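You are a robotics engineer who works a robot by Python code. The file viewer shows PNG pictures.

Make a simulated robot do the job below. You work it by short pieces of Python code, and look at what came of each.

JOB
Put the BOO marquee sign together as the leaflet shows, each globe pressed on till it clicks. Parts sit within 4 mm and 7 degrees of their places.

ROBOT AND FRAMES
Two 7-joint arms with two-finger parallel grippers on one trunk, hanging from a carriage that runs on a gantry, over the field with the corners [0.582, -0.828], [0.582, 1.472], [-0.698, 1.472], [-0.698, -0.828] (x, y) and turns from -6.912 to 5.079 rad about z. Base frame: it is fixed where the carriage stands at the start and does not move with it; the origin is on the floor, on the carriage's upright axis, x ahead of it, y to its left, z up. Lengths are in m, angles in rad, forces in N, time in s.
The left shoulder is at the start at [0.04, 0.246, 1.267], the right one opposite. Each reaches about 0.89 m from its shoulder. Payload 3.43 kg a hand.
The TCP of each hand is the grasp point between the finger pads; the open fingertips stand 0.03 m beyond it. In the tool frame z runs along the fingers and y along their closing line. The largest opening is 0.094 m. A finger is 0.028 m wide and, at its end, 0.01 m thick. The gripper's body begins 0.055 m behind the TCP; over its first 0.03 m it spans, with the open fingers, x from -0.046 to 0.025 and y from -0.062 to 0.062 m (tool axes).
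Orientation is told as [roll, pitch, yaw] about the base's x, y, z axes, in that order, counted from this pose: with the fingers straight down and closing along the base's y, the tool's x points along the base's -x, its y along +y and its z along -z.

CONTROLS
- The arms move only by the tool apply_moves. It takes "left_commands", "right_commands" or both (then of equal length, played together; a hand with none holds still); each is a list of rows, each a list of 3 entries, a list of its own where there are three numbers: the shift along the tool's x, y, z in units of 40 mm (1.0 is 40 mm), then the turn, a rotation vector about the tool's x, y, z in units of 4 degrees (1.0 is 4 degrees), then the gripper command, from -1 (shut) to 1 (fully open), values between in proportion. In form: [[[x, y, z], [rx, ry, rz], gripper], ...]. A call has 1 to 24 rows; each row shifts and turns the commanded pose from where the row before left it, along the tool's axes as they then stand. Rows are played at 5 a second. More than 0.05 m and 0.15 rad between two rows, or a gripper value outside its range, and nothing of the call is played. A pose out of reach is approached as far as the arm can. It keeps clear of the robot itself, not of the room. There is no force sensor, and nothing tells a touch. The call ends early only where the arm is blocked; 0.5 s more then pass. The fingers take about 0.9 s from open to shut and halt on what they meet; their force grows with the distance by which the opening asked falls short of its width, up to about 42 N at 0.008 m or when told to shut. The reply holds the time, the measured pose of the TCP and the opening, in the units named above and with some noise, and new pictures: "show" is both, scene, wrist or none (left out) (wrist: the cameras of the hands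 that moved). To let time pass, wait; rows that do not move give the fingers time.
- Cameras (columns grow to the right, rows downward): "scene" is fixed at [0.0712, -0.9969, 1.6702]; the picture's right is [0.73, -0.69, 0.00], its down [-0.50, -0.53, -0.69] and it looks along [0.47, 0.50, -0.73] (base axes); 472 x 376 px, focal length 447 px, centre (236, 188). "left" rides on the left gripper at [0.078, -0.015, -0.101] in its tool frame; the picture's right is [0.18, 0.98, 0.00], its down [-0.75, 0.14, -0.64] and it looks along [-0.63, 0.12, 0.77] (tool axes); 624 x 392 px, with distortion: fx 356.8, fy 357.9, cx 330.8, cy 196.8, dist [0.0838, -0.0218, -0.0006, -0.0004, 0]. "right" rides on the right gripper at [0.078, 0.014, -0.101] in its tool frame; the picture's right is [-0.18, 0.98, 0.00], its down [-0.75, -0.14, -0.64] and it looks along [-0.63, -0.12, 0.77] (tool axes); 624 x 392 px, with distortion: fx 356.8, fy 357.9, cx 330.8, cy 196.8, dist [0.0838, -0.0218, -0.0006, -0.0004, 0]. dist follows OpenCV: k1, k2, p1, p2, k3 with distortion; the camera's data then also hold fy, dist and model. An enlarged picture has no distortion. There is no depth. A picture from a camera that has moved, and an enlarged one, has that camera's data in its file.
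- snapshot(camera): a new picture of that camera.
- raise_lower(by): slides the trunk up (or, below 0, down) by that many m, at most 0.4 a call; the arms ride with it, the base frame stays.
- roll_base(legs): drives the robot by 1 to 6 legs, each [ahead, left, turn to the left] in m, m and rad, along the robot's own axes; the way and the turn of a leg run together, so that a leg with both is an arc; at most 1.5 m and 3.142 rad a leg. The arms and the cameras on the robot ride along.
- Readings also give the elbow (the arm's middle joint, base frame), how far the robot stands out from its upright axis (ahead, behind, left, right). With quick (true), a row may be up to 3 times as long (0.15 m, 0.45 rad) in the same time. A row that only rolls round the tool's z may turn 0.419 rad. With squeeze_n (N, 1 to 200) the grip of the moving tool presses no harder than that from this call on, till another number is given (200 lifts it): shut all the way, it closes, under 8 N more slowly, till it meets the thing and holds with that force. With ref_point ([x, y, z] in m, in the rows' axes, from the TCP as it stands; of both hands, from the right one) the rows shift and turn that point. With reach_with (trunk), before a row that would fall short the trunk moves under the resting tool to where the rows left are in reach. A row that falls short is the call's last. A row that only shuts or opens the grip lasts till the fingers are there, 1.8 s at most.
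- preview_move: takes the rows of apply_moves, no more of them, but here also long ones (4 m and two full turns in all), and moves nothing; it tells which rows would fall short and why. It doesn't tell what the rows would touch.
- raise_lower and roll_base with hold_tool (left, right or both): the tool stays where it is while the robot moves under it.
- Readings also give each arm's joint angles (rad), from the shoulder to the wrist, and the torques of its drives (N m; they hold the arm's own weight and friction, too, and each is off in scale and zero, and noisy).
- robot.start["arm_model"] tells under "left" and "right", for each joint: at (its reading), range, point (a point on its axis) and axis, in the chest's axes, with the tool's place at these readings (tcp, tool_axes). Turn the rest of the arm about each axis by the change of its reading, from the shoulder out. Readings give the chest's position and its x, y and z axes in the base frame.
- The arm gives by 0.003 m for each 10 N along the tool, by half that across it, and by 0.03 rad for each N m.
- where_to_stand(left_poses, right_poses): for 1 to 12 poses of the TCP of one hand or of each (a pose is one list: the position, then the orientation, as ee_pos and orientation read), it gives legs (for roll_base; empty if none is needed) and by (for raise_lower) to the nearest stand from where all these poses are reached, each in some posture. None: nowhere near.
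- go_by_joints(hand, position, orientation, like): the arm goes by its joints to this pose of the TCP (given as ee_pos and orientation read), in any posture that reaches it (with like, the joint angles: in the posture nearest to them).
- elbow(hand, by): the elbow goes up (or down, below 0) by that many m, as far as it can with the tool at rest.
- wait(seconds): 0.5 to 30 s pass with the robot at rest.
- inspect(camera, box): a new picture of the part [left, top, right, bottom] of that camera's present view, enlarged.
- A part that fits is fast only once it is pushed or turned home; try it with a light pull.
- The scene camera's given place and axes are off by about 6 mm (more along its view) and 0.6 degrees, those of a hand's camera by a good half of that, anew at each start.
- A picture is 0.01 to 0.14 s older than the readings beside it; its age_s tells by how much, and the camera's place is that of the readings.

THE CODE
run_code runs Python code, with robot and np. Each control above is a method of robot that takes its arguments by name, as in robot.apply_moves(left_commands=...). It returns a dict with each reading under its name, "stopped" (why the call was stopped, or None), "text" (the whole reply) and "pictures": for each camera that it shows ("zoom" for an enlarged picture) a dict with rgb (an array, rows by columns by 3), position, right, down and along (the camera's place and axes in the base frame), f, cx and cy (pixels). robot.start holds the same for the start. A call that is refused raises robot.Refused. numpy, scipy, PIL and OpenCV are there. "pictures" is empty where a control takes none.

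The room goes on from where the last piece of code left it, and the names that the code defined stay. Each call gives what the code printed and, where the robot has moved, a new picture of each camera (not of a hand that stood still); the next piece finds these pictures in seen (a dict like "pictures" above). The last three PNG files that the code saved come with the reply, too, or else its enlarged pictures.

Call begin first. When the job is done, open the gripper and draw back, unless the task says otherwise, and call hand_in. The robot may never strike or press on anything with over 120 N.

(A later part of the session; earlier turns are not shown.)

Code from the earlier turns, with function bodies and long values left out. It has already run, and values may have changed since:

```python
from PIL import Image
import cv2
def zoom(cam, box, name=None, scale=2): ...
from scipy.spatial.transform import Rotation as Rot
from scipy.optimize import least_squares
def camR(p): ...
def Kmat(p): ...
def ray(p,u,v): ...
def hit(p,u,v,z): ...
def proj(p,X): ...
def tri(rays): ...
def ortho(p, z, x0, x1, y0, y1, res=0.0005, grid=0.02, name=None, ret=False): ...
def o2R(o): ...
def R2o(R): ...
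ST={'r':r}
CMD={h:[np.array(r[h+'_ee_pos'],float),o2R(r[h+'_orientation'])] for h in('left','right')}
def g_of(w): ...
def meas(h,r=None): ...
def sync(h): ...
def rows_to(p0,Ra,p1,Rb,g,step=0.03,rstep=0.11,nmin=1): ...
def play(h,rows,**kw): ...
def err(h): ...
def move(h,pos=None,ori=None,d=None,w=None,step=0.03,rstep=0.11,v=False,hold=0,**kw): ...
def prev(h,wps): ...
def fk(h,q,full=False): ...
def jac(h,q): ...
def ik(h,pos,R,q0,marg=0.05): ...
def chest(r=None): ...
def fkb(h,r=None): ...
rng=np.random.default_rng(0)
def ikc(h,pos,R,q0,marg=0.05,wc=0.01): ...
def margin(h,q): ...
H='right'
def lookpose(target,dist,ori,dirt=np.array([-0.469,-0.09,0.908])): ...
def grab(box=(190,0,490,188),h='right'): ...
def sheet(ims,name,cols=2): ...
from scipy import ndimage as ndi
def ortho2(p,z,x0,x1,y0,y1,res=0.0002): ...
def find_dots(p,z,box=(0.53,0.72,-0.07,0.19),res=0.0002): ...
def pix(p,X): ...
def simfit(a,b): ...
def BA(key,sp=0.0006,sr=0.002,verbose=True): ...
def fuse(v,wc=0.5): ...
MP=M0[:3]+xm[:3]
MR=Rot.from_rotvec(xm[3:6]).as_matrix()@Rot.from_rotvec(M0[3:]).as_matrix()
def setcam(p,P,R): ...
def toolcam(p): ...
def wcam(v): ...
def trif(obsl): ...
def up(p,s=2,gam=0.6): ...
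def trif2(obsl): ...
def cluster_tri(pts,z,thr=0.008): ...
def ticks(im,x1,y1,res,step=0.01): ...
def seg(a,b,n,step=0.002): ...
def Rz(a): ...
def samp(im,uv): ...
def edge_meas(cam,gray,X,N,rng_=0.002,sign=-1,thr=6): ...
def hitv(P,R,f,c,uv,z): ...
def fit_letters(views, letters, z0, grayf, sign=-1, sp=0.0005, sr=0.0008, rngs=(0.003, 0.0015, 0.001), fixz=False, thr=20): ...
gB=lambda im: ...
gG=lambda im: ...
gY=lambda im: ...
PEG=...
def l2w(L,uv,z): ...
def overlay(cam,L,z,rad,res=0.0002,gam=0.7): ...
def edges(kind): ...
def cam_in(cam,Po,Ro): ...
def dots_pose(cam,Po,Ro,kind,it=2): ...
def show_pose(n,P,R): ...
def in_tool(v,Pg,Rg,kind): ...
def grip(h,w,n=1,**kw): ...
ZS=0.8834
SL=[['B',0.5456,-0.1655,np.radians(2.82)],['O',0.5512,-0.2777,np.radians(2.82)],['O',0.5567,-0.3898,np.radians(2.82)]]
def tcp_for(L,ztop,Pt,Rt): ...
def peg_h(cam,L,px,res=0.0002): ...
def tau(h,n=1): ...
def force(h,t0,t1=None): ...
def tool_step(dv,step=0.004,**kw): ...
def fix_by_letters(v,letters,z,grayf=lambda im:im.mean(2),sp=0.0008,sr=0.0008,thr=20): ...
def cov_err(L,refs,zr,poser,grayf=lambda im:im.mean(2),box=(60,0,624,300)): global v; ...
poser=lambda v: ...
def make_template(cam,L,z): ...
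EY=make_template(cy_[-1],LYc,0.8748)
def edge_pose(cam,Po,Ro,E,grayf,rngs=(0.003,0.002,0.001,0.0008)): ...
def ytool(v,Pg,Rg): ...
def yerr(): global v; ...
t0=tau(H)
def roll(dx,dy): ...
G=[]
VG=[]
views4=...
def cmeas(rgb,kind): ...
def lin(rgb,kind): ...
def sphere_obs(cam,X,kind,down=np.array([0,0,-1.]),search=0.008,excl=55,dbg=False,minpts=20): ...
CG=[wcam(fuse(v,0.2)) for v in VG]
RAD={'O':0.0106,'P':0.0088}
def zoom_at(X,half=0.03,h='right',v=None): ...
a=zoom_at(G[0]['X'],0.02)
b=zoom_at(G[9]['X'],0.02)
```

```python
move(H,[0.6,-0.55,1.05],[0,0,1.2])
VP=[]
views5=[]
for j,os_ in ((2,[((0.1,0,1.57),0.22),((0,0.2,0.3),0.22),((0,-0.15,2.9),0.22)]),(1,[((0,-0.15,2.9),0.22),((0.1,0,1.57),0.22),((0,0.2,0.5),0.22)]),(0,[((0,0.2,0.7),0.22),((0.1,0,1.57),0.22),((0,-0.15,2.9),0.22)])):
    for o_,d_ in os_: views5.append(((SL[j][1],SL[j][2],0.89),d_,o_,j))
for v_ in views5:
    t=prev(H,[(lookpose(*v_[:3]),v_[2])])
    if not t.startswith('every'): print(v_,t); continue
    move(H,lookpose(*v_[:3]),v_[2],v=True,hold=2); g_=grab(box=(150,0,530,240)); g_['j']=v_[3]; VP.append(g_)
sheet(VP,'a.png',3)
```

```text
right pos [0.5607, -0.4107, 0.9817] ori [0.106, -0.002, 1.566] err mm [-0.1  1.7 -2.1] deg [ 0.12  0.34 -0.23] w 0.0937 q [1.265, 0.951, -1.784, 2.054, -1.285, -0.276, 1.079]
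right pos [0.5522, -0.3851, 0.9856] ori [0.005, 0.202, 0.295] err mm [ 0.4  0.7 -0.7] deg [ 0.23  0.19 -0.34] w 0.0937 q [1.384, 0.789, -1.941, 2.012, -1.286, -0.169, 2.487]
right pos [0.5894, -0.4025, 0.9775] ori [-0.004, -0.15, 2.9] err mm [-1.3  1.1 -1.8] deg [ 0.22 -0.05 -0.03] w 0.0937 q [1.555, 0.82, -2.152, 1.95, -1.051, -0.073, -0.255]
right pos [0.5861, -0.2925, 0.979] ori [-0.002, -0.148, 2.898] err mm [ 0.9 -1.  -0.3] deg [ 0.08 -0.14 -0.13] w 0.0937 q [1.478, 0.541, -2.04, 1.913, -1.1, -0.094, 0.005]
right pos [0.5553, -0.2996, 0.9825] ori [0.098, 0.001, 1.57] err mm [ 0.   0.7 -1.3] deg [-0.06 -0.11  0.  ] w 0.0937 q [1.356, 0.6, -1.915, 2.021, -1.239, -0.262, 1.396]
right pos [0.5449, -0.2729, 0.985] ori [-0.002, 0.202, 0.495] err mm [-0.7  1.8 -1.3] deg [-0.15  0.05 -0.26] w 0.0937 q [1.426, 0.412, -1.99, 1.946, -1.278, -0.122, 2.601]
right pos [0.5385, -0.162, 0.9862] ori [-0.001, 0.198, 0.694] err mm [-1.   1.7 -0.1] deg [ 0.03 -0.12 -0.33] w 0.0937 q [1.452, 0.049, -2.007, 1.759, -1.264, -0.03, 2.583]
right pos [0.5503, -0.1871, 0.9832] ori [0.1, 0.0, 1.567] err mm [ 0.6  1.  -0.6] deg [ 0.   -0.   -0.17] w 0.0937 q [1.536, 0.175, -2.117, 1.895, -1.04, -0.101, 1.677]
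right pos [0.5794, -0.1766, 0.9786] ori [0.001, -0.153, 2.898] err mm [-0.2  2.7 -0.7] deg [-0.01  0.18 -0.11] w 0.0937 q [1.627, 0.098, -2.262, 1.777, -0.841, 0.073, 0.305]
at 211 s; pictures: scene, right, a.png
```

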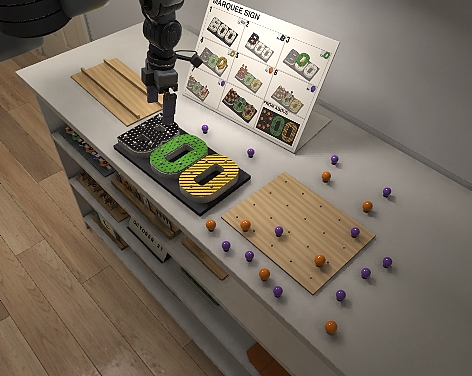

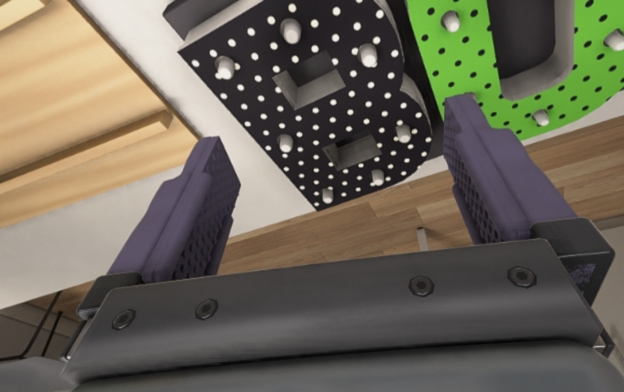

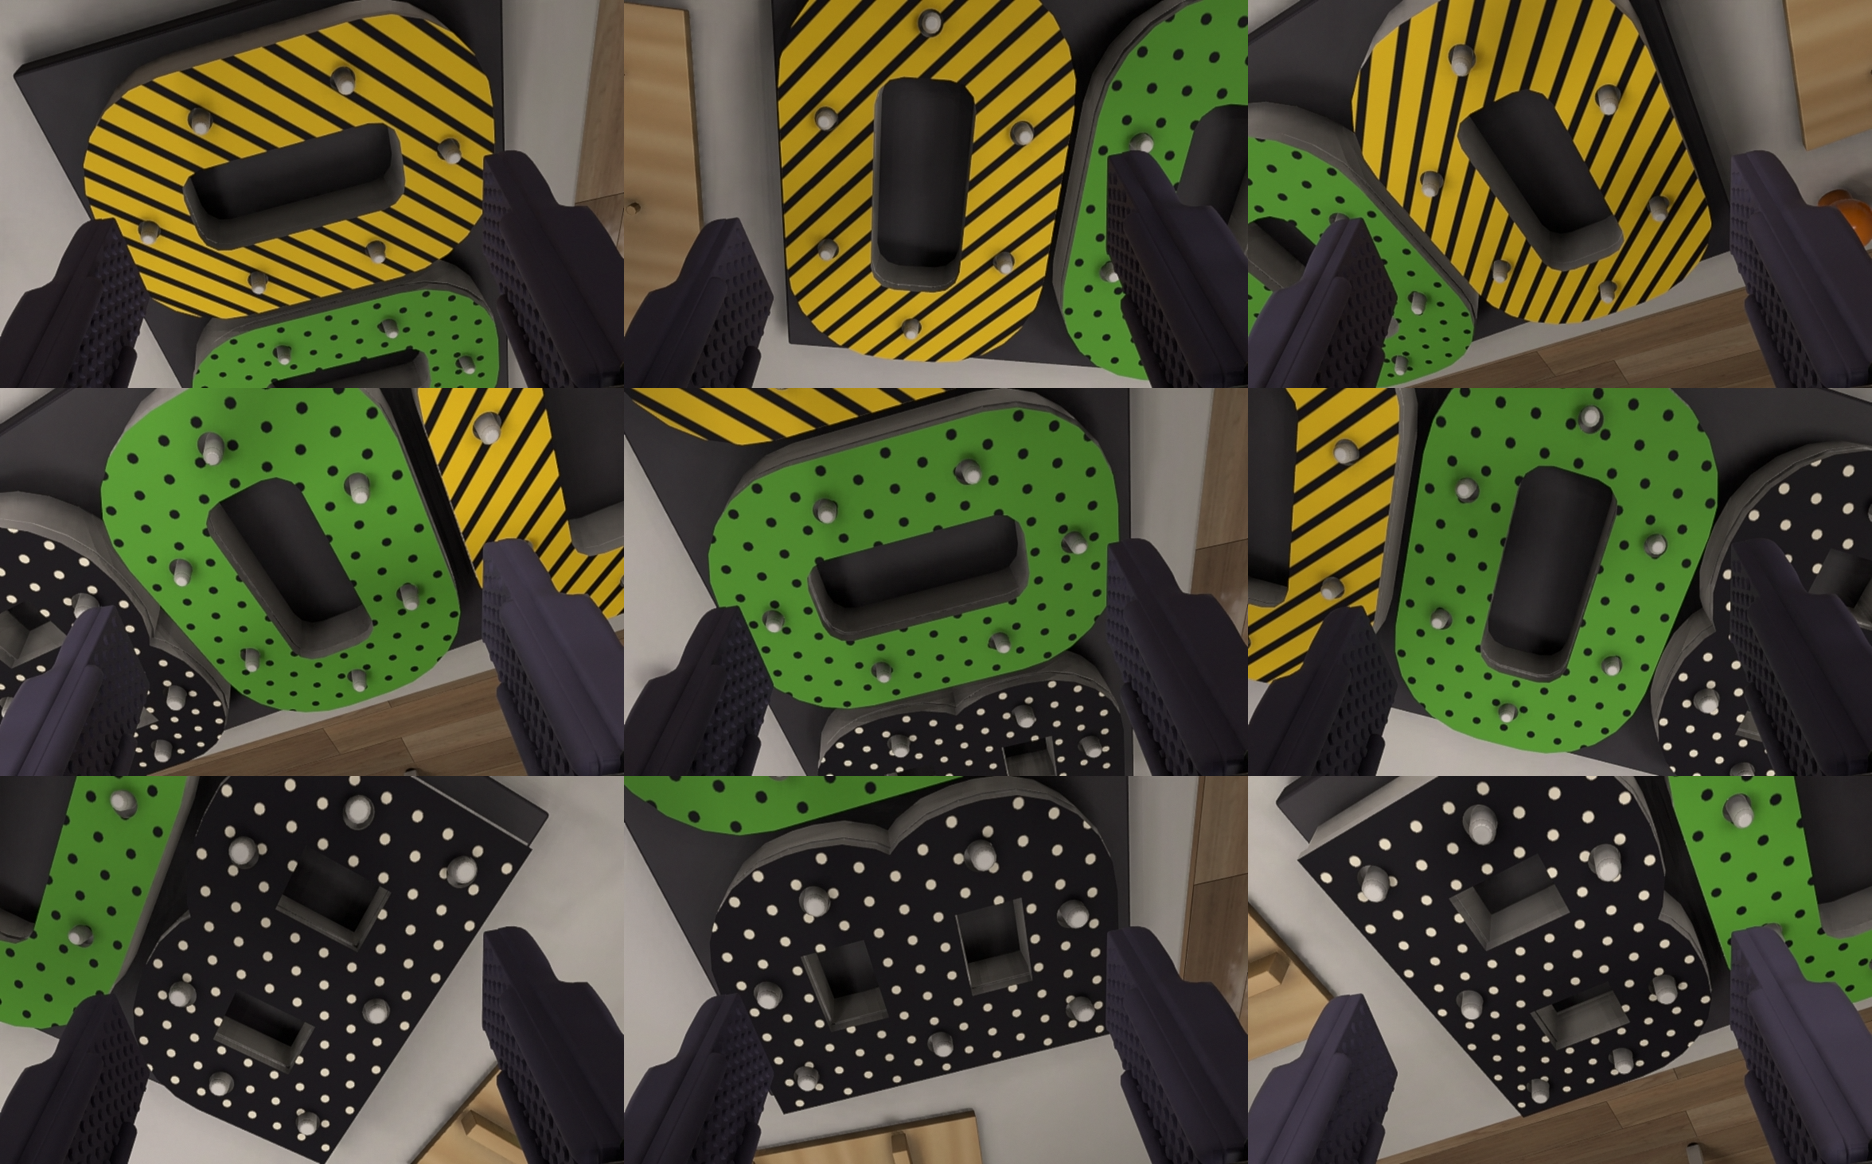

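```python
import io,contextlib
def quiet(f,*a,**k):
    with contextlib.redirect_stdout(io.StringIO()): return f(*a,**k)
ZT=ZS+0.005
def cover_pose(cam,j,Po=None,Ro=None):
    if Po is None: Po=np.array([SL[j][1],SL[j][2],ZT]); Ro=Rz(SL[j][3])
    return quiet(dots_pose,cam,Po,Ro,j) if j<2 else quiet(edge_pose,cam,Po,Ro,EY,gY)
for v in VP:
    fuse(v,0.1); v['cp']=cover_pose(wcam(v),v['j']); show_pose(str(v['j']),*v['cp'])
def tip_obs(c,uv,h):
    res=0.0001; bx=(uv[0]-0.006,uv[0]+0.006,uv[1]-0.006,uv[1]+0.006)
    im=ortho2(c,h,*bx,res).astype(float); g=cv2.GaussianBlur(im[...,2],(0,0),1.5)
    yy,xx=np.mgrid[:g.shape[0],:g.shape[1]]; rr=np.hypot(yy-60,xx-60)
    gs=cv2.GaussianBlur(g,(0,0),10); k=np.unravel_index(np.argmax(gs*(rr<25)),g.shape); m=g>0.86*np.median(g[k[0]-6:k[0]+6,k[1]-6:k[1]+6])
    m=cv2.morphologyEx(m.astype(np.uint8),cv2.MORPH_OPEN,cv2.getStructuringElement(cv2.MORPH_ELLIPSE,(25,25)))
    lab,n=ndi.label(m); 
    if lab[k]==0: return None,im
    y,x=np.nonzero(lab==lab[k]); X=np.array([bx[1]-y.mean()*res,bx[3]-x.mean()*res,h]); o=np.array(c['position'])
    im=np.ascontiguousarray(im); cv2.circle(im,(int(x.mean()),int(y.mean())),int(np.sqrt(len(x)/np.pi)),(255,0,0),1)
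    return (o,(X-o)/np.linalg.norm(X-o)),im
tiles=[]; TIP={}
for j in range(3):
    T=[]
    for uv in PEG[SL[j][0]]:
        rs=[]
        for v in VP:
            if v['j']!=j: continue
            o,im=tip_obs(cam_in(wcam(v),*v['cp']),uv,0.0065); tiles.append(im.astype(np.uint8)[:120,:120])
            if o: rs.append(o)
        X,e=tri(rs); T.append(X); print(j,((X-[*uv,0])*1000).round(2),(np.array(e)*1000).round(2))
    TIP[j]=np.array(T)
sheet(tiles,'a.png',12)
```

```text
2 [ 557.04 -390.35  887.62] [0.15 0.16 2.95]
2 [ 557.39 -389.65  888.14] [-0.02  0.27  2.81]
2 [ 556.56 -389.45  888.69] [ 0.06 -0.17  2.95]
1 [ 551.98 -277.63  888.93] [ 0.07 -0.02  2.69]
1 [ 552.48 -277.57  888.76] [0.01 0.04 2.71]
1 [ 552.24 -277.37  888.73] [-0.03 -0.04  2.7 ]
0 [ 546.45 -165.37  888.17] [-0.01  0.01  2.65]
0 [ 546.84 -164.98  888.83] [ 0.03 -0.01  2.71]
0 [ 545.96 -165.59  888.85] [ 0.06 -0.04  2.72]
0 [-0.77 -0.48  6.98] [0.02 0.02 0.01]
0 [-0.5  -0.53  6.71] [0.02 0.15 0.17]
0 [-0.56 -0.57  7.14] [0.04 0.01 0.04]
0 [-0.57 -0.57  7.15] [0.08 0.05 0.1 ]
0 [-0.72 -0.63  7.04] [0.02 0.01 0.02]
0 [-0.78 -0.59  7.05] [0.03 0.05 0.03]
0 [-0.78 -0.51  7.  ] [0.05 0.05 0.02]
1 [-0.76 -0.23  6.58] [0.07 0.13 0.08]
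1 [-0.85 -0.32  7.01] [0.09 0.07 0.09]
1 [-0.83 -0.28  6.98] [0.1  0.06 0.05]
1 [-0.95 -0.3   6.82] [0.03 0.01 0.02]
1 [-0.98 -0.35  6.96] [0.03 0.05 0.04]
1 [-1.   -0.35  6.94] [0.02 0.03 0.03]
2 [-0.07  0.3   6.8 ] [0.11 0.   0.11]
2 [-0.24  0.38  6.98] [0.11 0.14 0.11]
2 [-0.27  0.56  7.09] [0.1  0.04 0.07]
2 [-0.37  0.71  6.69] [0.07 0.08 0.05]
2 [-0.23  0.5   6.75] [0.08 0.12 0.08]
2 [-0.13  0.36  6.83] [0.15 0.06 0.15]
at 211 s; pictures: a.png
```

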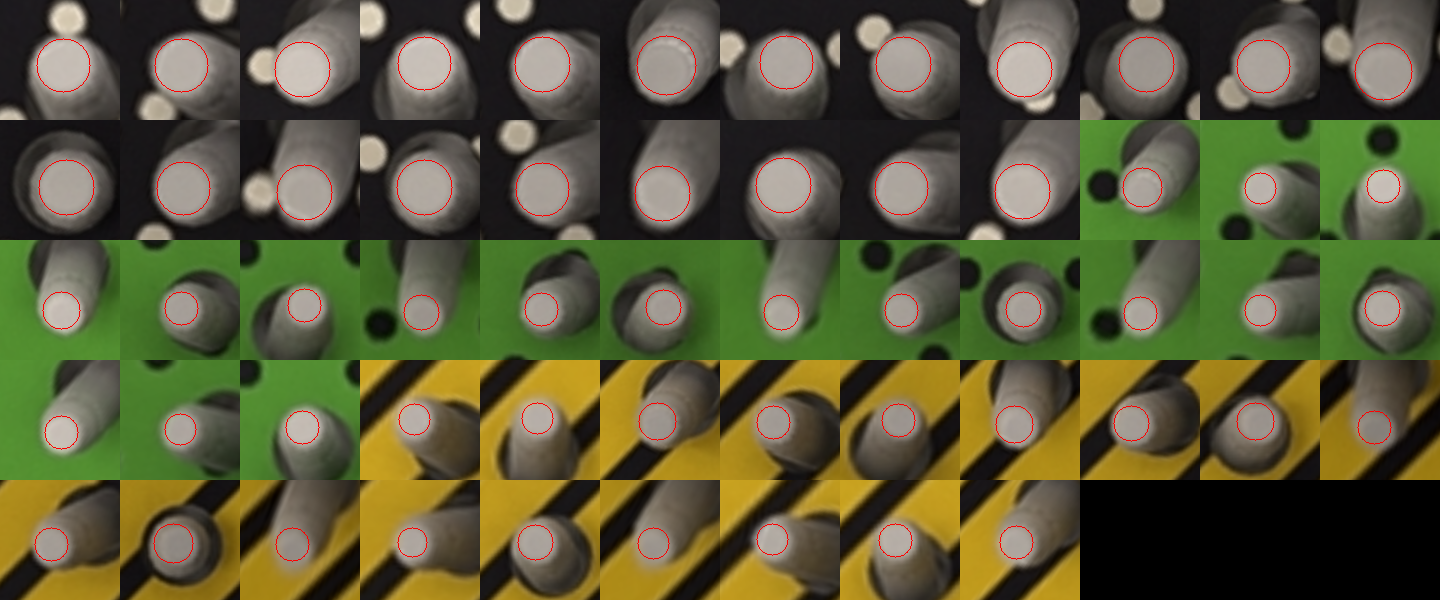

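```python
CP={0:(np.array([0.5464,-0.1653,0.8886]),Rz(np.radians(2.69))),1:(np.array([0.5522,-0.2775,0.8887]),Rz(np.radians(2.70))),2:(np.array([0.5570,-0.3898,0.8885]),Rz(np.radians(2.88)))}
for j in range(3):
    A=PEG[SL[j][0]]; B=TIP[j][:,:2]; th=np.sum(np.cross(A-A.mean(0),B-B.mean(0)))/np.sum((A-A.mean(0))**2)
    TIP[j]=np.c_[(A-A.mean(0))@Rz(th)[:2,:2].T+B.mean(0),np.full(len(A),0.007)]
    print((TIP[j]@CP[j][1].T+CP[j][0]))
g=G[2]
move(H,[0.53,-0.3,1.0],[0,0,1.6]); 
CV=[]
for yaw,dz in((1.9,0.07),(0.3,0.07),(1.05,0.055)):
    move(H,g['X']+[0,0,dz],[0,0,yaw],w=0.05,hold=2,v=True); CV.append(fuse(zoom_at(g['X']-[0,0,0.005],0.024),0.1))
sheet([up(c,1,0.7) for c in CV],'a.png')
```

```text
[[ 0.602  -0.1281  0.8956]
 [ 0.604  -0.1691  0.8956]
 [ 0.5764 -0.1994  0.8956]
 [ 0.5185 -0.2022  0.8956]
 [ 0.4881 -0.1747  0.8956]
 [ 0.4861 -0.1337  0.8956]
 [ 0.5441 -0.1309  0.8956]]
[[ 0.6093 -0.2751  0.8957]
 [ 0.578  -0.3116  0.8957]
 [ 0.528  -0.314   0.8957]
 [ 0.4934 -0.2806  0.8957]
 [ 0.5247 -0.2441  0.8957]
 [ 0.5746 -0.2417  0.8957]]
[[ 0.6147 -0.3866  0.8955]
 [ 0.5834 -0.4231  0.8955]
 [ 0.5335 -0.4255  0.8955]
 [ 0.4988 -0.3921  0.8955]
 [ 0.5301 -0.3556  0.8955]
 [ 0.5801 -0.3532  0.8955]]
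right pos [0.4673, -0.4959, 0.9358] ori [0.001, 0.0, 1.902] err mm [-1.2  2.  -2. ] deg [-0.02  0.05  0.11] w 0.0504 q [1.33, 1.3, -2.182, 2.211, -0.873, -0.518, 0.408]
right pos [0.4677, -0.498, 0.936] ori [-0.001, -0.001, 0.298] err mm [-0.8 -0.1 -1.8] deg [-0.04 -0.07 -0.11] w 0.0504 q [1.208, 1.321, -2.044, 2.21, -0.901, -0.532, 1.995]
right pos [0.4672, -0.4975, 0.92] ori [-0.001, 0.0, 1.048] err mm [-1.3  0.4 -2.8] deg [-0.03 -0.05 -0.11] w 0.0504 q [1.196, 1.285, -2.089, 2.161, -0.829, -0.538, 1.213]
at 221 s; pictures: scene, right, a.png
```

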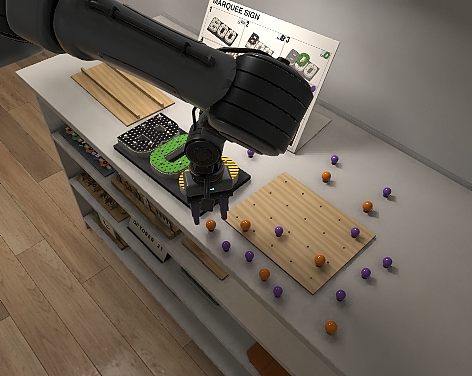

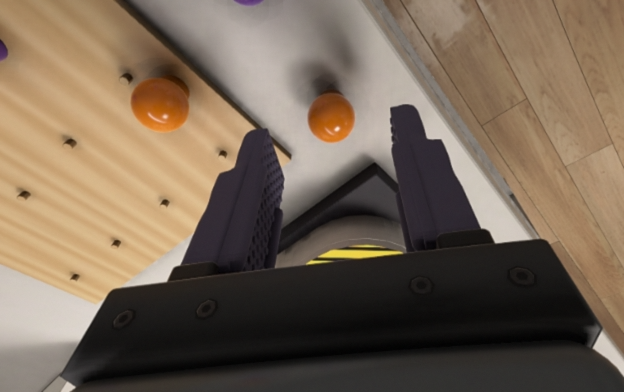

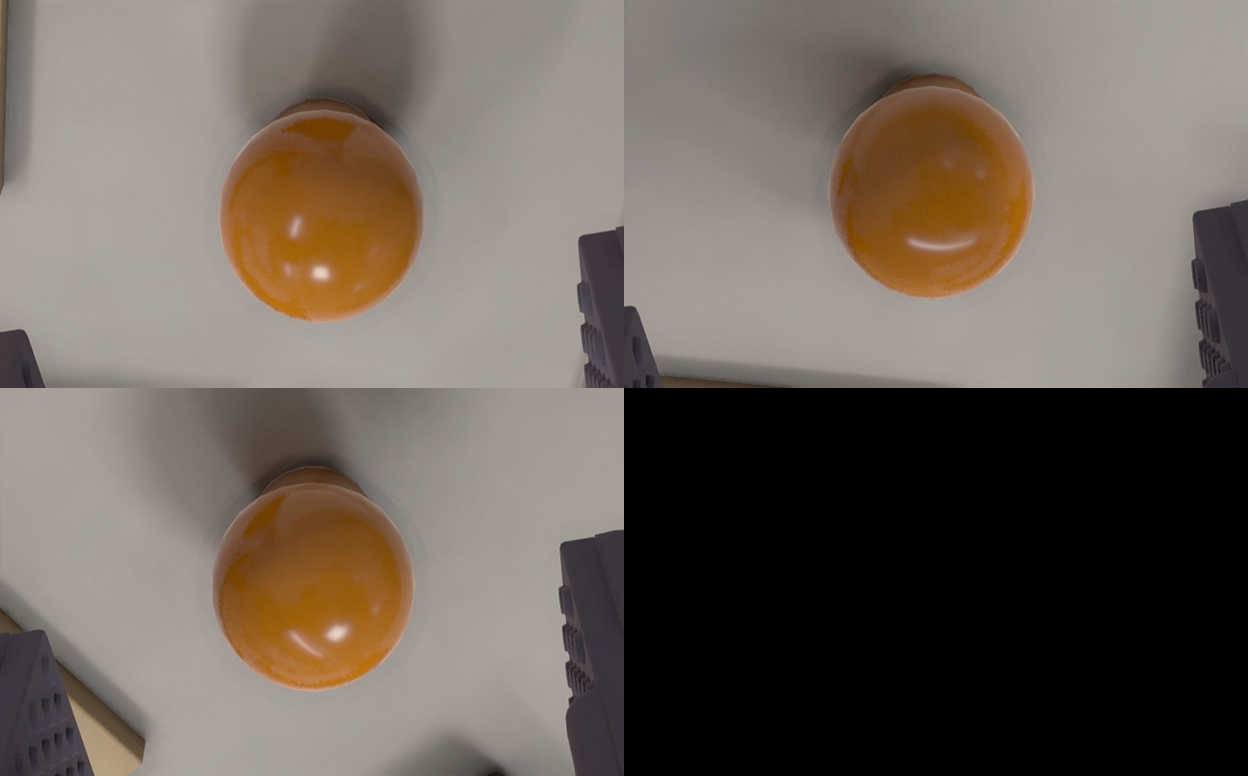

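```python
def grad_edge(cam,pts3,ts,sig):
    # pts3: n x m x 3 sample points; returns subsample index of the strongest colour edge and its strength
    n,m,_=pts3.shape; uv=proj(cam,pts3.reshape(-1,3)).reshape(n,m,2); im=np.sqrt(cam['rgb'].astype(float))
    ins=((uv[...,0]>1)&(uv[...,0]<im.shape[1]-1)&(uv[...,1]>1)&(uv[...,1]<im.shape[0]-1)).all(1)
    pr=np.stack([samp(im[...,k],uv) for k in range(3)],-1)
    g=np.linalg.norm(ndi.gaussian_filter1d(pr,sig,axis=1,order=1,mode='nearest'),axis=2)
    i=np.clip(g.argmax(1),1,m-2); k=np.arange(n); a_,b_,c_=g[k,i-1],g[k,i],g[k,i+1]
    t=ts[i]+(ts[1]-ts[0])*np.clip(0.5*(a_-c_)/(a_-2*b_+c_-1e-12),-1,1)
    return t,b_,ins&(i>1)&(i<m-2),pr
def sphere_fine(cam,X,kind,down=np.array([0,0,-1.]),search=0.006,excl=40,Rfix=None):
    ob=sphere_obs(cam,X,kind,down,search)
    if ob is None: return None
    o,d=ob['o'],ob['d']; D=np.linalg.norm(X-o); r=RAD[kind]/D; an=np.radians(np.arange(excl,360-excl,2.))
    for w in(0.0013,0.0006):
        e1=down-d*(down@d); e1/=np.linalg.norm(e1); e2=np.cross(d,e1); U=np.cos(an)[:,None]*e1+np.sin(an)[:,None]*e2
        ts=r+np.linspace(-w,w,53)/D; st=(ts[1]-ts[0])
        t,s_,ok,pr=grad_edge(cam,o+d+ts[None,:,None]*U[:,None],ts,max(0.0001/D,0.8/cam['f'])/st)
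        inner=pr[:,0]**2; cm=(inner[:,0]-inner[:,2])/(inner.sum(1)+15)>0.2 if kind=='O' else (inner[:,2]-inner[:,1])/(inner.sum(1)+15)>0.12
        ok&=cm
        if ok.sum()<20: return None
        pts=np.c_[t*np.cos(an),t*np.sin(an)][ok]; sc_=max(0.00005/D,0.2/cam['f'])
        s=least_squares(lambda x:np.r_[(np.linalg.norm(pts-x[:2],axis=1)-x[2])/(sc_*w/0.0006)],[0,0,r],loss='cauchy',x_scale=1e-3)
        d=d+s.x[0]*e1+s.x[1]*e2; d/=np.linalg.norm(d); r=s.x[2]
    inl=np.abs(s.fun)<2.5
    return dict(o=o,d=d,sin=r/np.sqrt(1+r*r),n=int(inl.sum()),pts=o+d+(pts[inl]-s.x[:2])@np.array([e1,e2]))
RAD={'O':0.011,'P':0.009}
ob=[sphere_fine(wcam(c),g['X'],'O') for c in CV]
X,e=tri([(o['o'],o['d']) for o in ob]); print(X,e,[(o['n'],o['sin']*np.linalg.norm(X-o['o'])) for o in ob]); print([o['o']+o['d']*0.011/o['sin'] for o in ob])
for vv_,gg in((a,G[0]),(b,G[9])):
    o=sphere_fine(wcam(vv_),gg['X'],gg['kind']); print(o['n'],o['sin']*np.linalg.norm(gg['X']-o['o']))
for i,gg in enumerate(G):
    ob=[sphere_fine(c,gg['X'],gg['kind']) for c in CG]; ob=[o for o in ob if o and o['n']>95]
    if len(ob)>=2:
        X,e=tri([(o['o'],o['d']) for o in ob]); gg['X']=X
        print(i,gg['kind'],X,'res',(np.array(e)*1000).round(1),'R',[float(round(o['sin']*np.linalg.norm(X-o['o'])*1000,2)) for o in ob])
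z1=zoom('scene',[172,194,251,257]); z2=zoom('scene',[236,238,315,301])
sheet([up(z1,2,0.7),up(z2,2,0.7)],'a.png')
```

```text
[ 0.4681 -0.4981  0.8678] [np.float64(0.0003916211153271343), np.float64(0.00046094602234590784), np.float64(0.000762021557716234)] [(122, np.float64(0.011671149968659861)), (62, np.float64(0.010919855231548294)), (119, np.float64(0.011599328568308734))]
[array([ 0.4688, -0.5025,  0.8779]), array([ 0.469 , -0.4978,  0.8667]), array([ 0.4649, -0.502 ,  0.8756])]
127 0.011683433998343954
107 0.009747164770062258
0 O [ 0.7826 -0.5775  0.8665] res [0.3 0.3] R [11.22, 11.35]
1 O [ 0.7758 -0.7071  0.8675] res [0.4 0.4 0.3 0.3] R [11.32, 11.23, 11.1, 11.2]
2 O [ 0.4685 -0.498   0.8671] res [0.5 0.5] R [11.41, 11.41]
3 O [ 0.5223 -0.555   0.8728] res [0.5 0.5] R [11.33, 11.43]
4 O [ 0.5713 -0.7305  0.8733] res [0.3 0.5 0.2 0.5] R [11.24, 11.45, 11.45, 11.37]
5 O [ 0.465  -0.6721  0.8667] res [0.8 0.6 0.7] R [11.25, 11.34, 11.43]
9 P [ 0.849  -0.5519  0.8655] res [0.2 0.2] R [9.45, 9.53]
10 P [ 0.8514 -0.7114  0.8651] res [0.2 0.2] R [9.42, 9.51]
11 P [ 0.6886 -0.7349  0.872 ] res [0. 0.] R [9.5, 9.48]
13 P [ 0.4557 -0.5634  0.8658] res [0.5 0.5] R [9.53, 9.54]
14 P [ 0.4751 -0.6168  0.8648] res [0.6 0.6 0.5] R [9.55, 9.58, 9.55]
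15 P [ 0.4562 -0.7189  0.8669] res [0.1 0.1] R [9.46, 9.52]
16 P [ 0.5423 -0.8097  0.8661] res [0.4 0.6 0.2 0.7] R [9.43, 9.54, 9.55, 9.33]
17 P [ 0.6219 -0.8131  0.8662] res [0.3 0.6 0.2 0.7] R [9.44, 9.56, 9.54, 9.35]
18 P [ 0.6777 -0.8281  0.8663] res [0.4 0.3 0.6] R [9.42, 9.51, 9.35]
at 221 s; pictures: a.png
```

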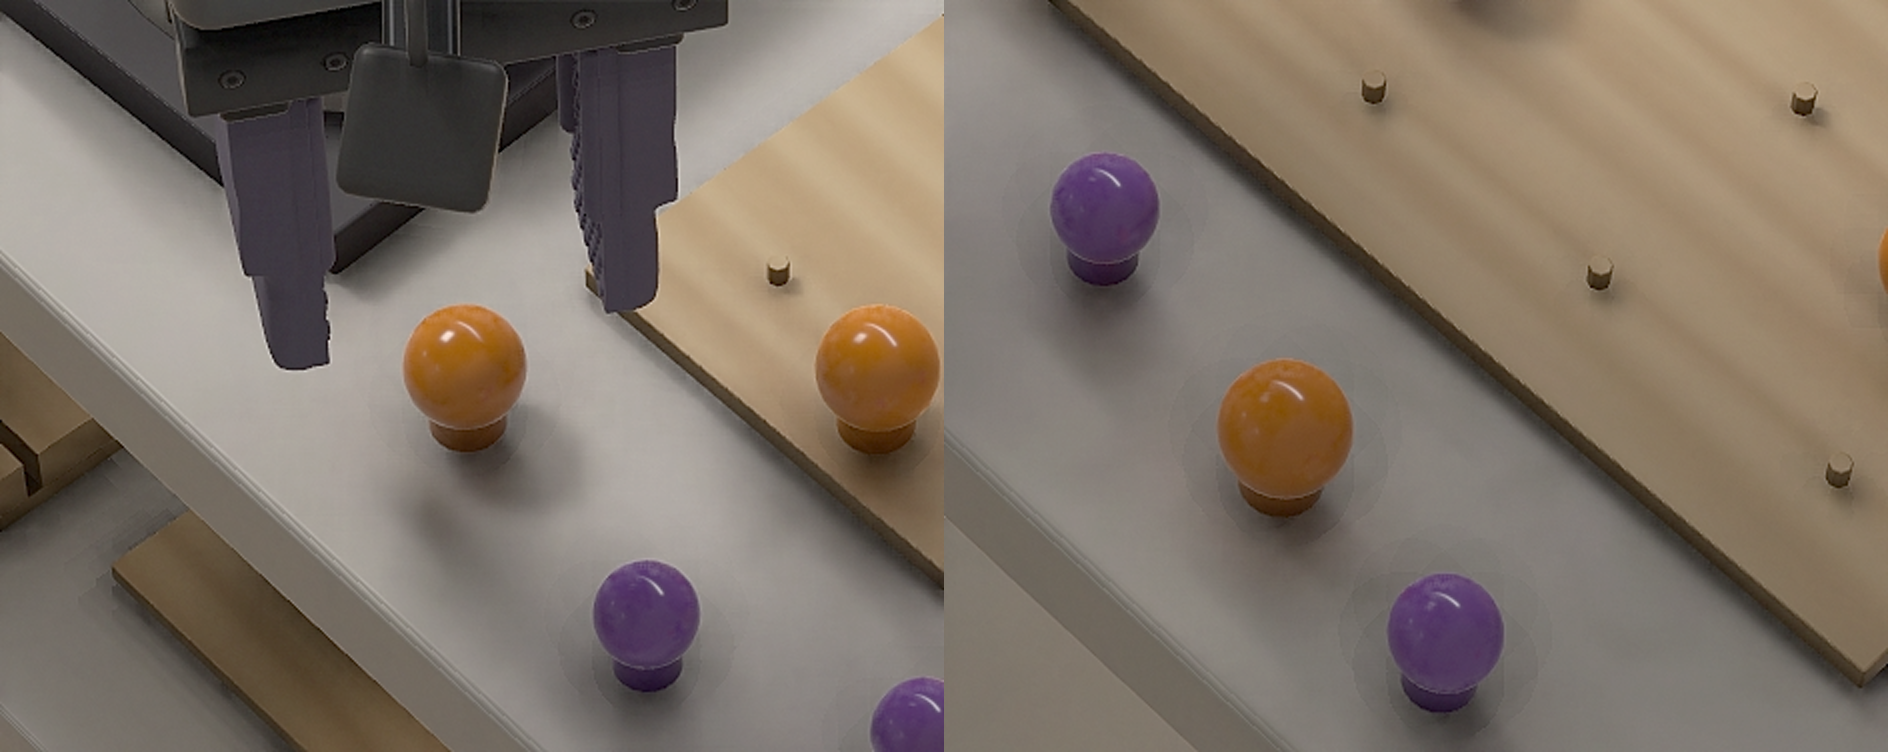

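```python
RAD={'O':0.0116,'P':0.0097}; RN={'O':0.0072,'P':0.00635}; HN={'O':0.0166,'P':0.0154}
def neck_pts(cam,C,kind,ax,w=0.0012,h=None):
    # edge points of the foot's rim that stand clear of the ball in the picture
    o=np.array(cam['position']); h=h or HN[kind]; d=(C-o)/np.linalg.norm(C-o); e1=-(d-ax*(ax@d)); e1/=np.linalg.norm(e1); e2=np.cross(ax,e1)
    an=np.radians(np.arange(-80,81,3.)); U=np.cos(an)[:,None]*e1+np.sin(an)[:,None]*e2
    B=C+ax*h; Q=B+RN[kind]*U; dq=(Q-o)/np.linalg.norm(Q-o,axis=1)[:,None]
    clear=np.linalg.norm(np.cross(C-o,dq),axis=1)-RAD[kind]
    ts=np.linspace(-w,w,49); t,s_,ok,pr=grad_edge(cam,Q[:,None]+ts[None,:,None]*U[:,None],ts,2.0)
    Qm=Q+t[:,None]*U; dm=(Qm-o)/np.linalg.norm(Qm-o,axis=1)[:,None]
    ok&=(np.linalg.norm(np.cross(C-o,dm),axis=1)-RAD[kind]>0.0004)&(clear>0.0005)
    return dm[ok]
def neck_fit(cam,C,kind,ax0,free='tilt'):
    o=np.array(cam['position']); ax=ax0.copy(); h=HN[kind]
    for w in(0.0015,0.0007):
        dm=neck_pts(cam,C,kind,ax,w,h)
        if len(dm)<8: return None
        b1=np.cross(ax,[0,1.,0.1]); b1/=np.linalg.norm(b1); b2=np.cross(ax,b1)
        def par(x):
            if free=='tilt': a_=ax+x[0]*b1+x[1]*b2; return a_/np.linalg.norm(a_),h
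            return ax,h+x[0]*0.016
        def f(x):
            a_,h_=par(x); B=C+a_*h_; Y=o+dm*(((B-o)@a_)/(dm@a_))[:,None]
            return np.r_[(np.linalg.norm(Y-B,axis=1)-RN[kind])/0.00008,x/0.3]
        s=least_squares(f,[0,0.],loss='cauchy'); ax,h=par(s.x)
    return ax,h,int((np.abs(s.fun[:-2])<2).sum()),len(dm)
DN=np.array([0,0,-1.])
def ball_at(cam,X,kind,z=None,down=DN,search=0.006):
    o=sphere_fine(cam,X,kind,down,search)
    if o is None: return None,None
    Xs=o['o']+o['d']*RAD[kind]/o['sin']
    Xz=o['o']+o['d']*((X[2] if z is None else z)-o['o'][2])/o['d'][2]
    o['Xs']=Xs; return Xz,o
g=G[2]; g['X']=np.array([0.4683,-0.498,0.8673])
for vv_,gg in [(c,g) for c in CV]+[(a,G[0]),(b,G[9])]:
    c=wcam(vv_); X,o=ball_at(c,gg['X'],gg['kind']); print(X,o['Xs'],o['n'],neck_fit(c,X,gg['kind'],DN,'h'),neck_fit(c,X,gg['kind'],DN))
X,o=ball_at(wcam(CV[2]),g['X'],'O'); P,R=CV[2]['fus']; print('in tool',R.T@(X-P))
GZ=0.021
move(H,d=(X+[0,0,GZ]-P)*[1,1,0]+[0,0,-0.014],w=0.040,step=0.008,hold=1)
def look_ball(X,kind,z):
    v=fuse(zoom_at(X-[0,0,0.004],0.022),0.1); c=wcam(v); Xn,o=ball_at(c,X,kind,z); P,R=v['fus']
    return v,Xn,R.T@(Xn-P),o
v,X,T,o=look_ball(X,'O',0.8673); print(T*1000,o['n'],o['Xs'])
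move(H,d=CMD[H][1]@((T-[0,0,GZ])*[.8,.8,1]),step=0.006,hold=1)
v,X,T,o=look_ball(X,'O',0.8673); print(T*1000,o['n'],o['Xs'])
Image.fromarray(up(v,1,0.7)).save('a.png')
```

```text
[ 0.468  -0.4974  0.8673] [ 0.4681 -0.4983  0.869 ] 123 None None
[ 0.4679 -0.4979  0.8673] [ 0.4677 -0.498   0.8678] 107 None None
[ 0.4678 -0.4987  0.8673] [ 0.4678 -0.4987  0.8674] 119 (array([ 0.,  0., -1.]), np.float64(0.017544923951195467), 29, 36) (array([-0.0182, -0.0243, -0.9995]), 0.0166, 31, 37)
[ 0.7823 -0.5776  0.8665] [ 0.7814 -0.5787  0.8686] 127 (array([ 0.,  0., -1.]), np.float64(0.01711308650224123), 37, 54) (array([-0.0318, -0.0157, -0.9994]), 0.0166, 45, 54)
[ 0.8488 -0.5521  0.8655] [ 0.8478 -0.553   0.8669] 104 (array([ 0.,  0., -1.]), np.float64(0.015540929307438103), 42, 54) (array([-0.0158,  0.0004, -0.9999]), 0.0154, 51, 54)
in tool [ 0.0012 -0.001   0.0536]
[ 0.4293  1.0457 40.5762] 125 [ 0.468  -0.4987  0.868 ]
[ 0.0298  0.2207 21.1308] 99 [ 0.4685 -0.4981  0.8676]
at 224 s; pictures: scene, right, a.png
```

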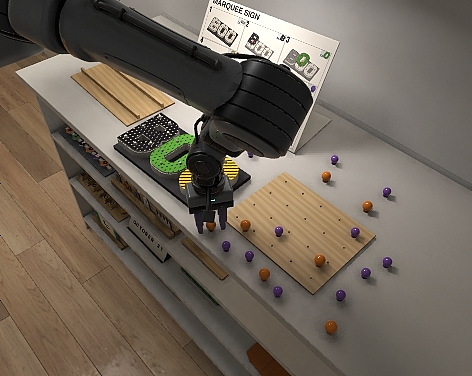

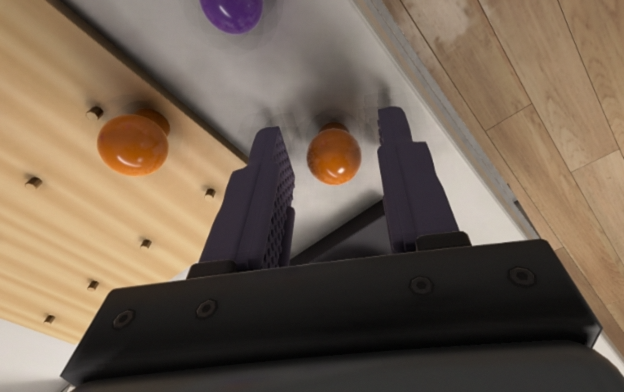

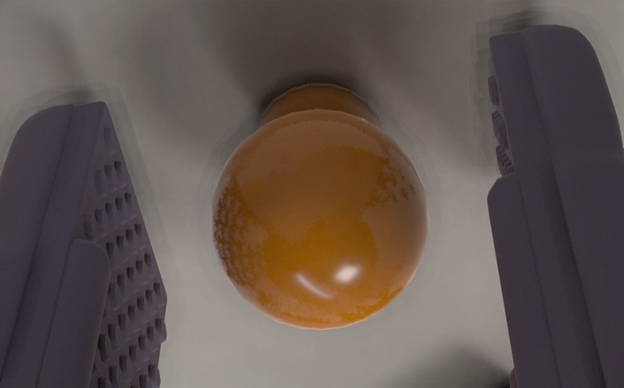

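```python
print(neck_fit(wcam(v),X,'O',DN,'h'))
HN['O']=0.0172; HN['P']=0.0155
print(neck_fit(wcam(v),X,'O',DN))
TZ=np.array([0,0,1.])
def held(kind,Tg,ax=TZ):
    P,R=meas(H); v=fuse(zoom_at(P+R@(Tg+[0,0,0.004]),0.022),0.1); c=toolcam(v['p'])
    Xz,o=ball_at(c,np.array(Tg,float),kind,down=TZ,search=0.004)
    if Xz is None: return v,None,None,None
    nf=neck_fit(c,Xz,kind,ax)
    return v,Xz,o,nf
r=grip(H,0,squeeze_n=20); r=robot.wait(seconds=0.5); ST['r']=r; print(r['right_gripper_width'])
v1,Tb,o,nf=held('O',T); print(Tb*1000,o['Xs']*1000,o['n'],nf)
move(H,d=[0,0,0.015],step=0.005,hold=1)
v2,Tb,o,nf=held('O',T); print(Tb*1000,o['Xs']*1000,o['n'],nf,ST['r']['right_gripper_width'])
z1=zoom('scene',[172,190,251,253])
sheet([up(v1,1,0.7),up(v2,1,0.7),up(z1,1,0.7)],'a.png')
```

```text
(array([ 0.,  0., -1.]), np.float64(0.017522718386671705), 36, 50)
(array([-0.0006, -0.015 , -0.9999]), 0.0172, 40, 50)
0.0217
[-0.2008 -0.0342 21.1308] [ 1.2204  0.2264 18.9898] 60 (array([ 0.0005, -0.0058,  1.    ]), 0.0172, 41, 49)
[-0.5394 -0.0635 21.1308] [ 0.1907  0.0702 20.0353] 70 (array([0.0027, 0.003 , 1.    ]), 0.0172, 42, 49) 0.0217
at 227 s; pictures: scene, right, a.png
```

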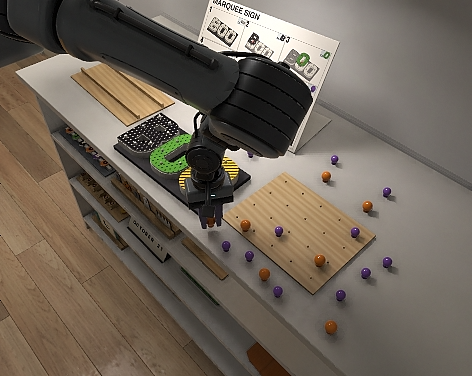

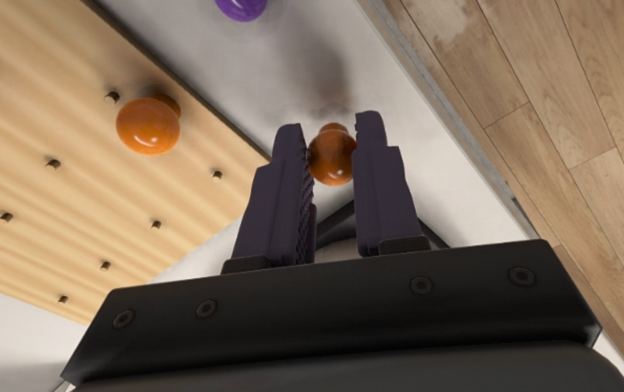

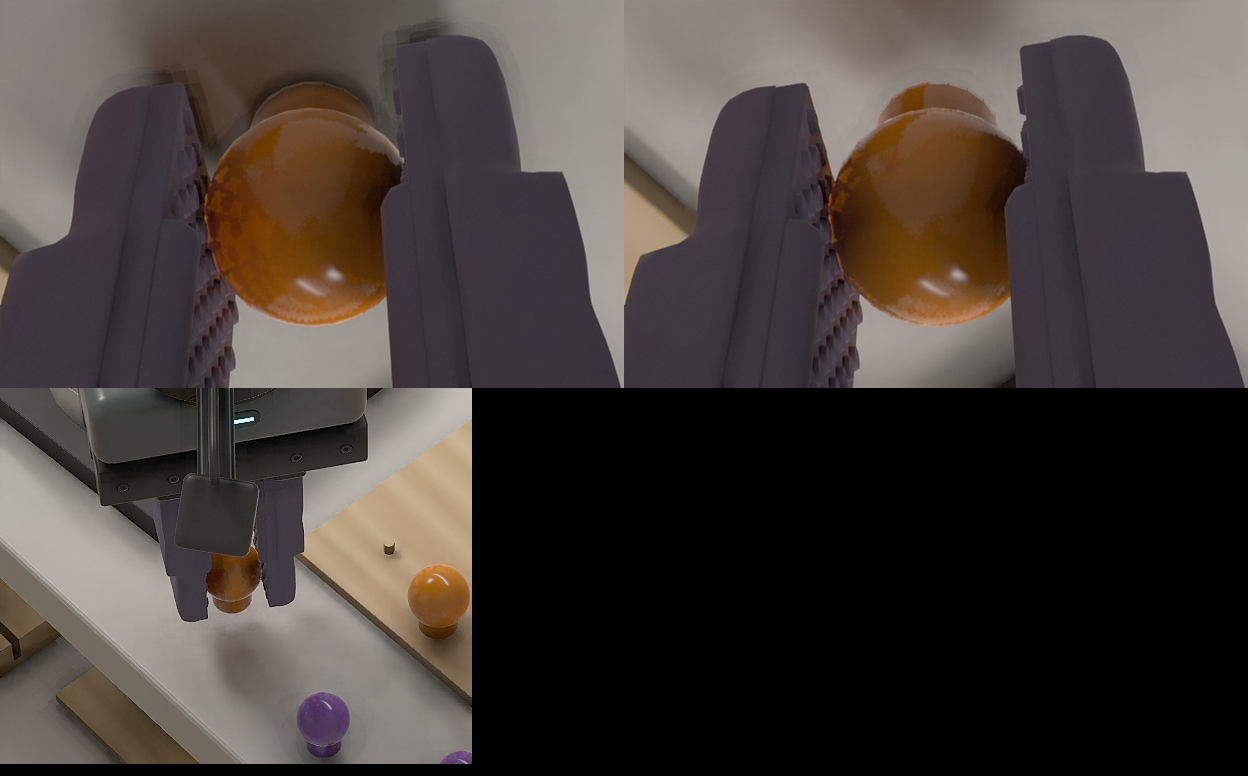

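```python
def tool_fix(v,j):
    # true tool pose, in the frame in which cover j sits at CP[j]
    P,R=v['fus']; Po,Ro=CP[j]; x=np.zeros(6)
    def cam(x):
        R2=Rot.from_rotvec(x[3:]).as_matrix()@R; return cam_in(setcam(v['p'],P+x[:3]+R2@MP,R2@MR),Po,Ro)
    if j<2:
        c=cam(x); d=find_dots(c,0.,box=(-0.08,0.08,-0.056,0.056))
        if len(d)==0: return None
        d=d[d[:,2]==j][:,:2]
        if len(d)<6: return None
        sh=np.zeros(2)
        for __ in range(3):
            i=np.round((d[:,0]-sh[0])/0.011); jj=np.round((d[:,1]-sh[1]-0.006*(i%2))/0.012); Lt=np.c_[i*0.011,jj*0.012+0.006*(i%2)]; sh=np.median(d-Lt,0)
        k=np.linalg.norm(d-sh-Lt,axis=1)<0.0012; uv=proj(c,np.c_[d[k],np.zeros(k.sum())]); X=np.c_[Lt[k],np.zeros(k.sum())]
        def f(x):
            e=(proj(cam(x),X)-uv).ravel()/0.1; return np.r_[np.sign(e)*np.sqrt(2*np.log1p(e*e/2)),x[:3]/0.001,x[3:]/0.001]
        s=least_squares(f,x,x_scale=0.001); x=s.x; n=k.sum(); q=np.median(np.abs(s.fun[:-6]))*0.1
    else:
        gray=gY(v['p']['rgb'].astype(float)); X=np.c_[EY[:,:2],np.zeros(len(EY))]; N=np.c_[EY[:,2:],np.zeros(len(EY))]
        for rg_ in(0.0025,0.0015,0.0008):
            ok,uv,t=edge_meas(cam(x),gray,X,N,rg_,-1,20); uv=uv[ok]
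            def f(x):
                c=cam(x); Y=hitv(c['position'],camR(c),c['f'],np.array([c['cx'],c['cy']]),uv,0); e=((Y-X[ok])*N[ok]).sum(1)/(rg_/5)
                return np.r_[0.4*np.sign(e)*np.sqrt(np.log1p(e*e)),x[:3]/0.001,x[3:]/0.0008]
            s=least_squares(f,x,x_scale=0.001); x=s.x
        n=ok.sum(); q=np.median(np.abs(t[ok]))*1000
    return P+x[:3],Rot.from_rotvec(x[3:]).as_matrix()@R,n,q,x
def peg_w(j,i): return CP[j][0]+CP[j][1]@TIP[j][i]
WB=(120,0,540,264)
def foot_err(j,i,kind,Tb,ax,verbose=True):
    v=fuse(grab(box=WB),0.1); tf=tool_fix(v,j)
    if tf is None: P,R=v['fus']; n=0;q=0;x=np.zeros(6)
    else: P,R,n,q,x=tf
    e=P+R@(Tb+ax*HN[kind])-peg_w(j,i); ec=P+R@Tb-peg_w(j,i)
    if verbose: print('  foot-tip',(e*1000).round(2),'ball',(ec[:2]*1000).round(2),'n',n,round(q,2),'corr',(x[:3]*1000).round(1),'trk',((P-CMD[H][0])*1000).round(1),'F',force(H,t0).round(1))
    return e,v,(P,R)
Tb=np.array([-0.0003,0,0.0208]); ax=TZ.copy(); kind='O'; j,i=0,0; yaw=1.05
ZTR=0.975
move(H,[*CMD[H][0][:2],ZTR],step=0.02)
R=o2R([0,0,yaw]); p=peg_w(j,i)-R@(Tb+ax*HN[kind])
print(prev(H,[([p[0],p[1],ZTR],[0,0,yaw]),(p-[0,0,0.015],[0,0,yaw])]))
move(H,[p[0],p[1],ZTR],R); move(H,p+[0,0,0.006],step=0.012,hold=1); t0=tau(H)
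e,v,_=foot_err(j,i,kind,Tb,ax)
for k in range(4):
    move(H,d=-(e-[0,0,0.002])*[.8,.8,1],step=0.004,hold=1); e,v,_=foot_err(j,i,kind,Tb,ax)
    if np.linalg.norm(e[:2])<0.0005: break
v2,Tb2,o,nf=held('O',Tb); print(Tb2*1000,o['Xs']*1000,o['n'],nf)
z1=zoom('scene',[122,82,201,145])
sheet([up(v,1,0.7),up(v2,1,0.7),up(z1,1,0.7)],'a.png')
```

```text
every row is in reach
  foot-tip [-0.68  0.96  4.78] ball [-0.69  0.96] n 26 0.03 corr [-0.1  0.3 -0.6] trk [-0.7  1.  -1.2] F [0. 0. 0.]
  foot-tip [-0.13  0.25  2.78] ball [-0.13  0.24] n 25 0.02 corr [-1.6 -0.   0. ] trk [-0.7  1.  -0.4] F [ 0.2  1.2 -1.6]
[-0.7031 -1.0727 20.8   ] [-1.5106 -1.2299 22.0061] 23 (array([0.0543, 0.0902, 0.9944]), 0.0172, 28, 54)
at 233 s; pictures: scene, right, a.png
```

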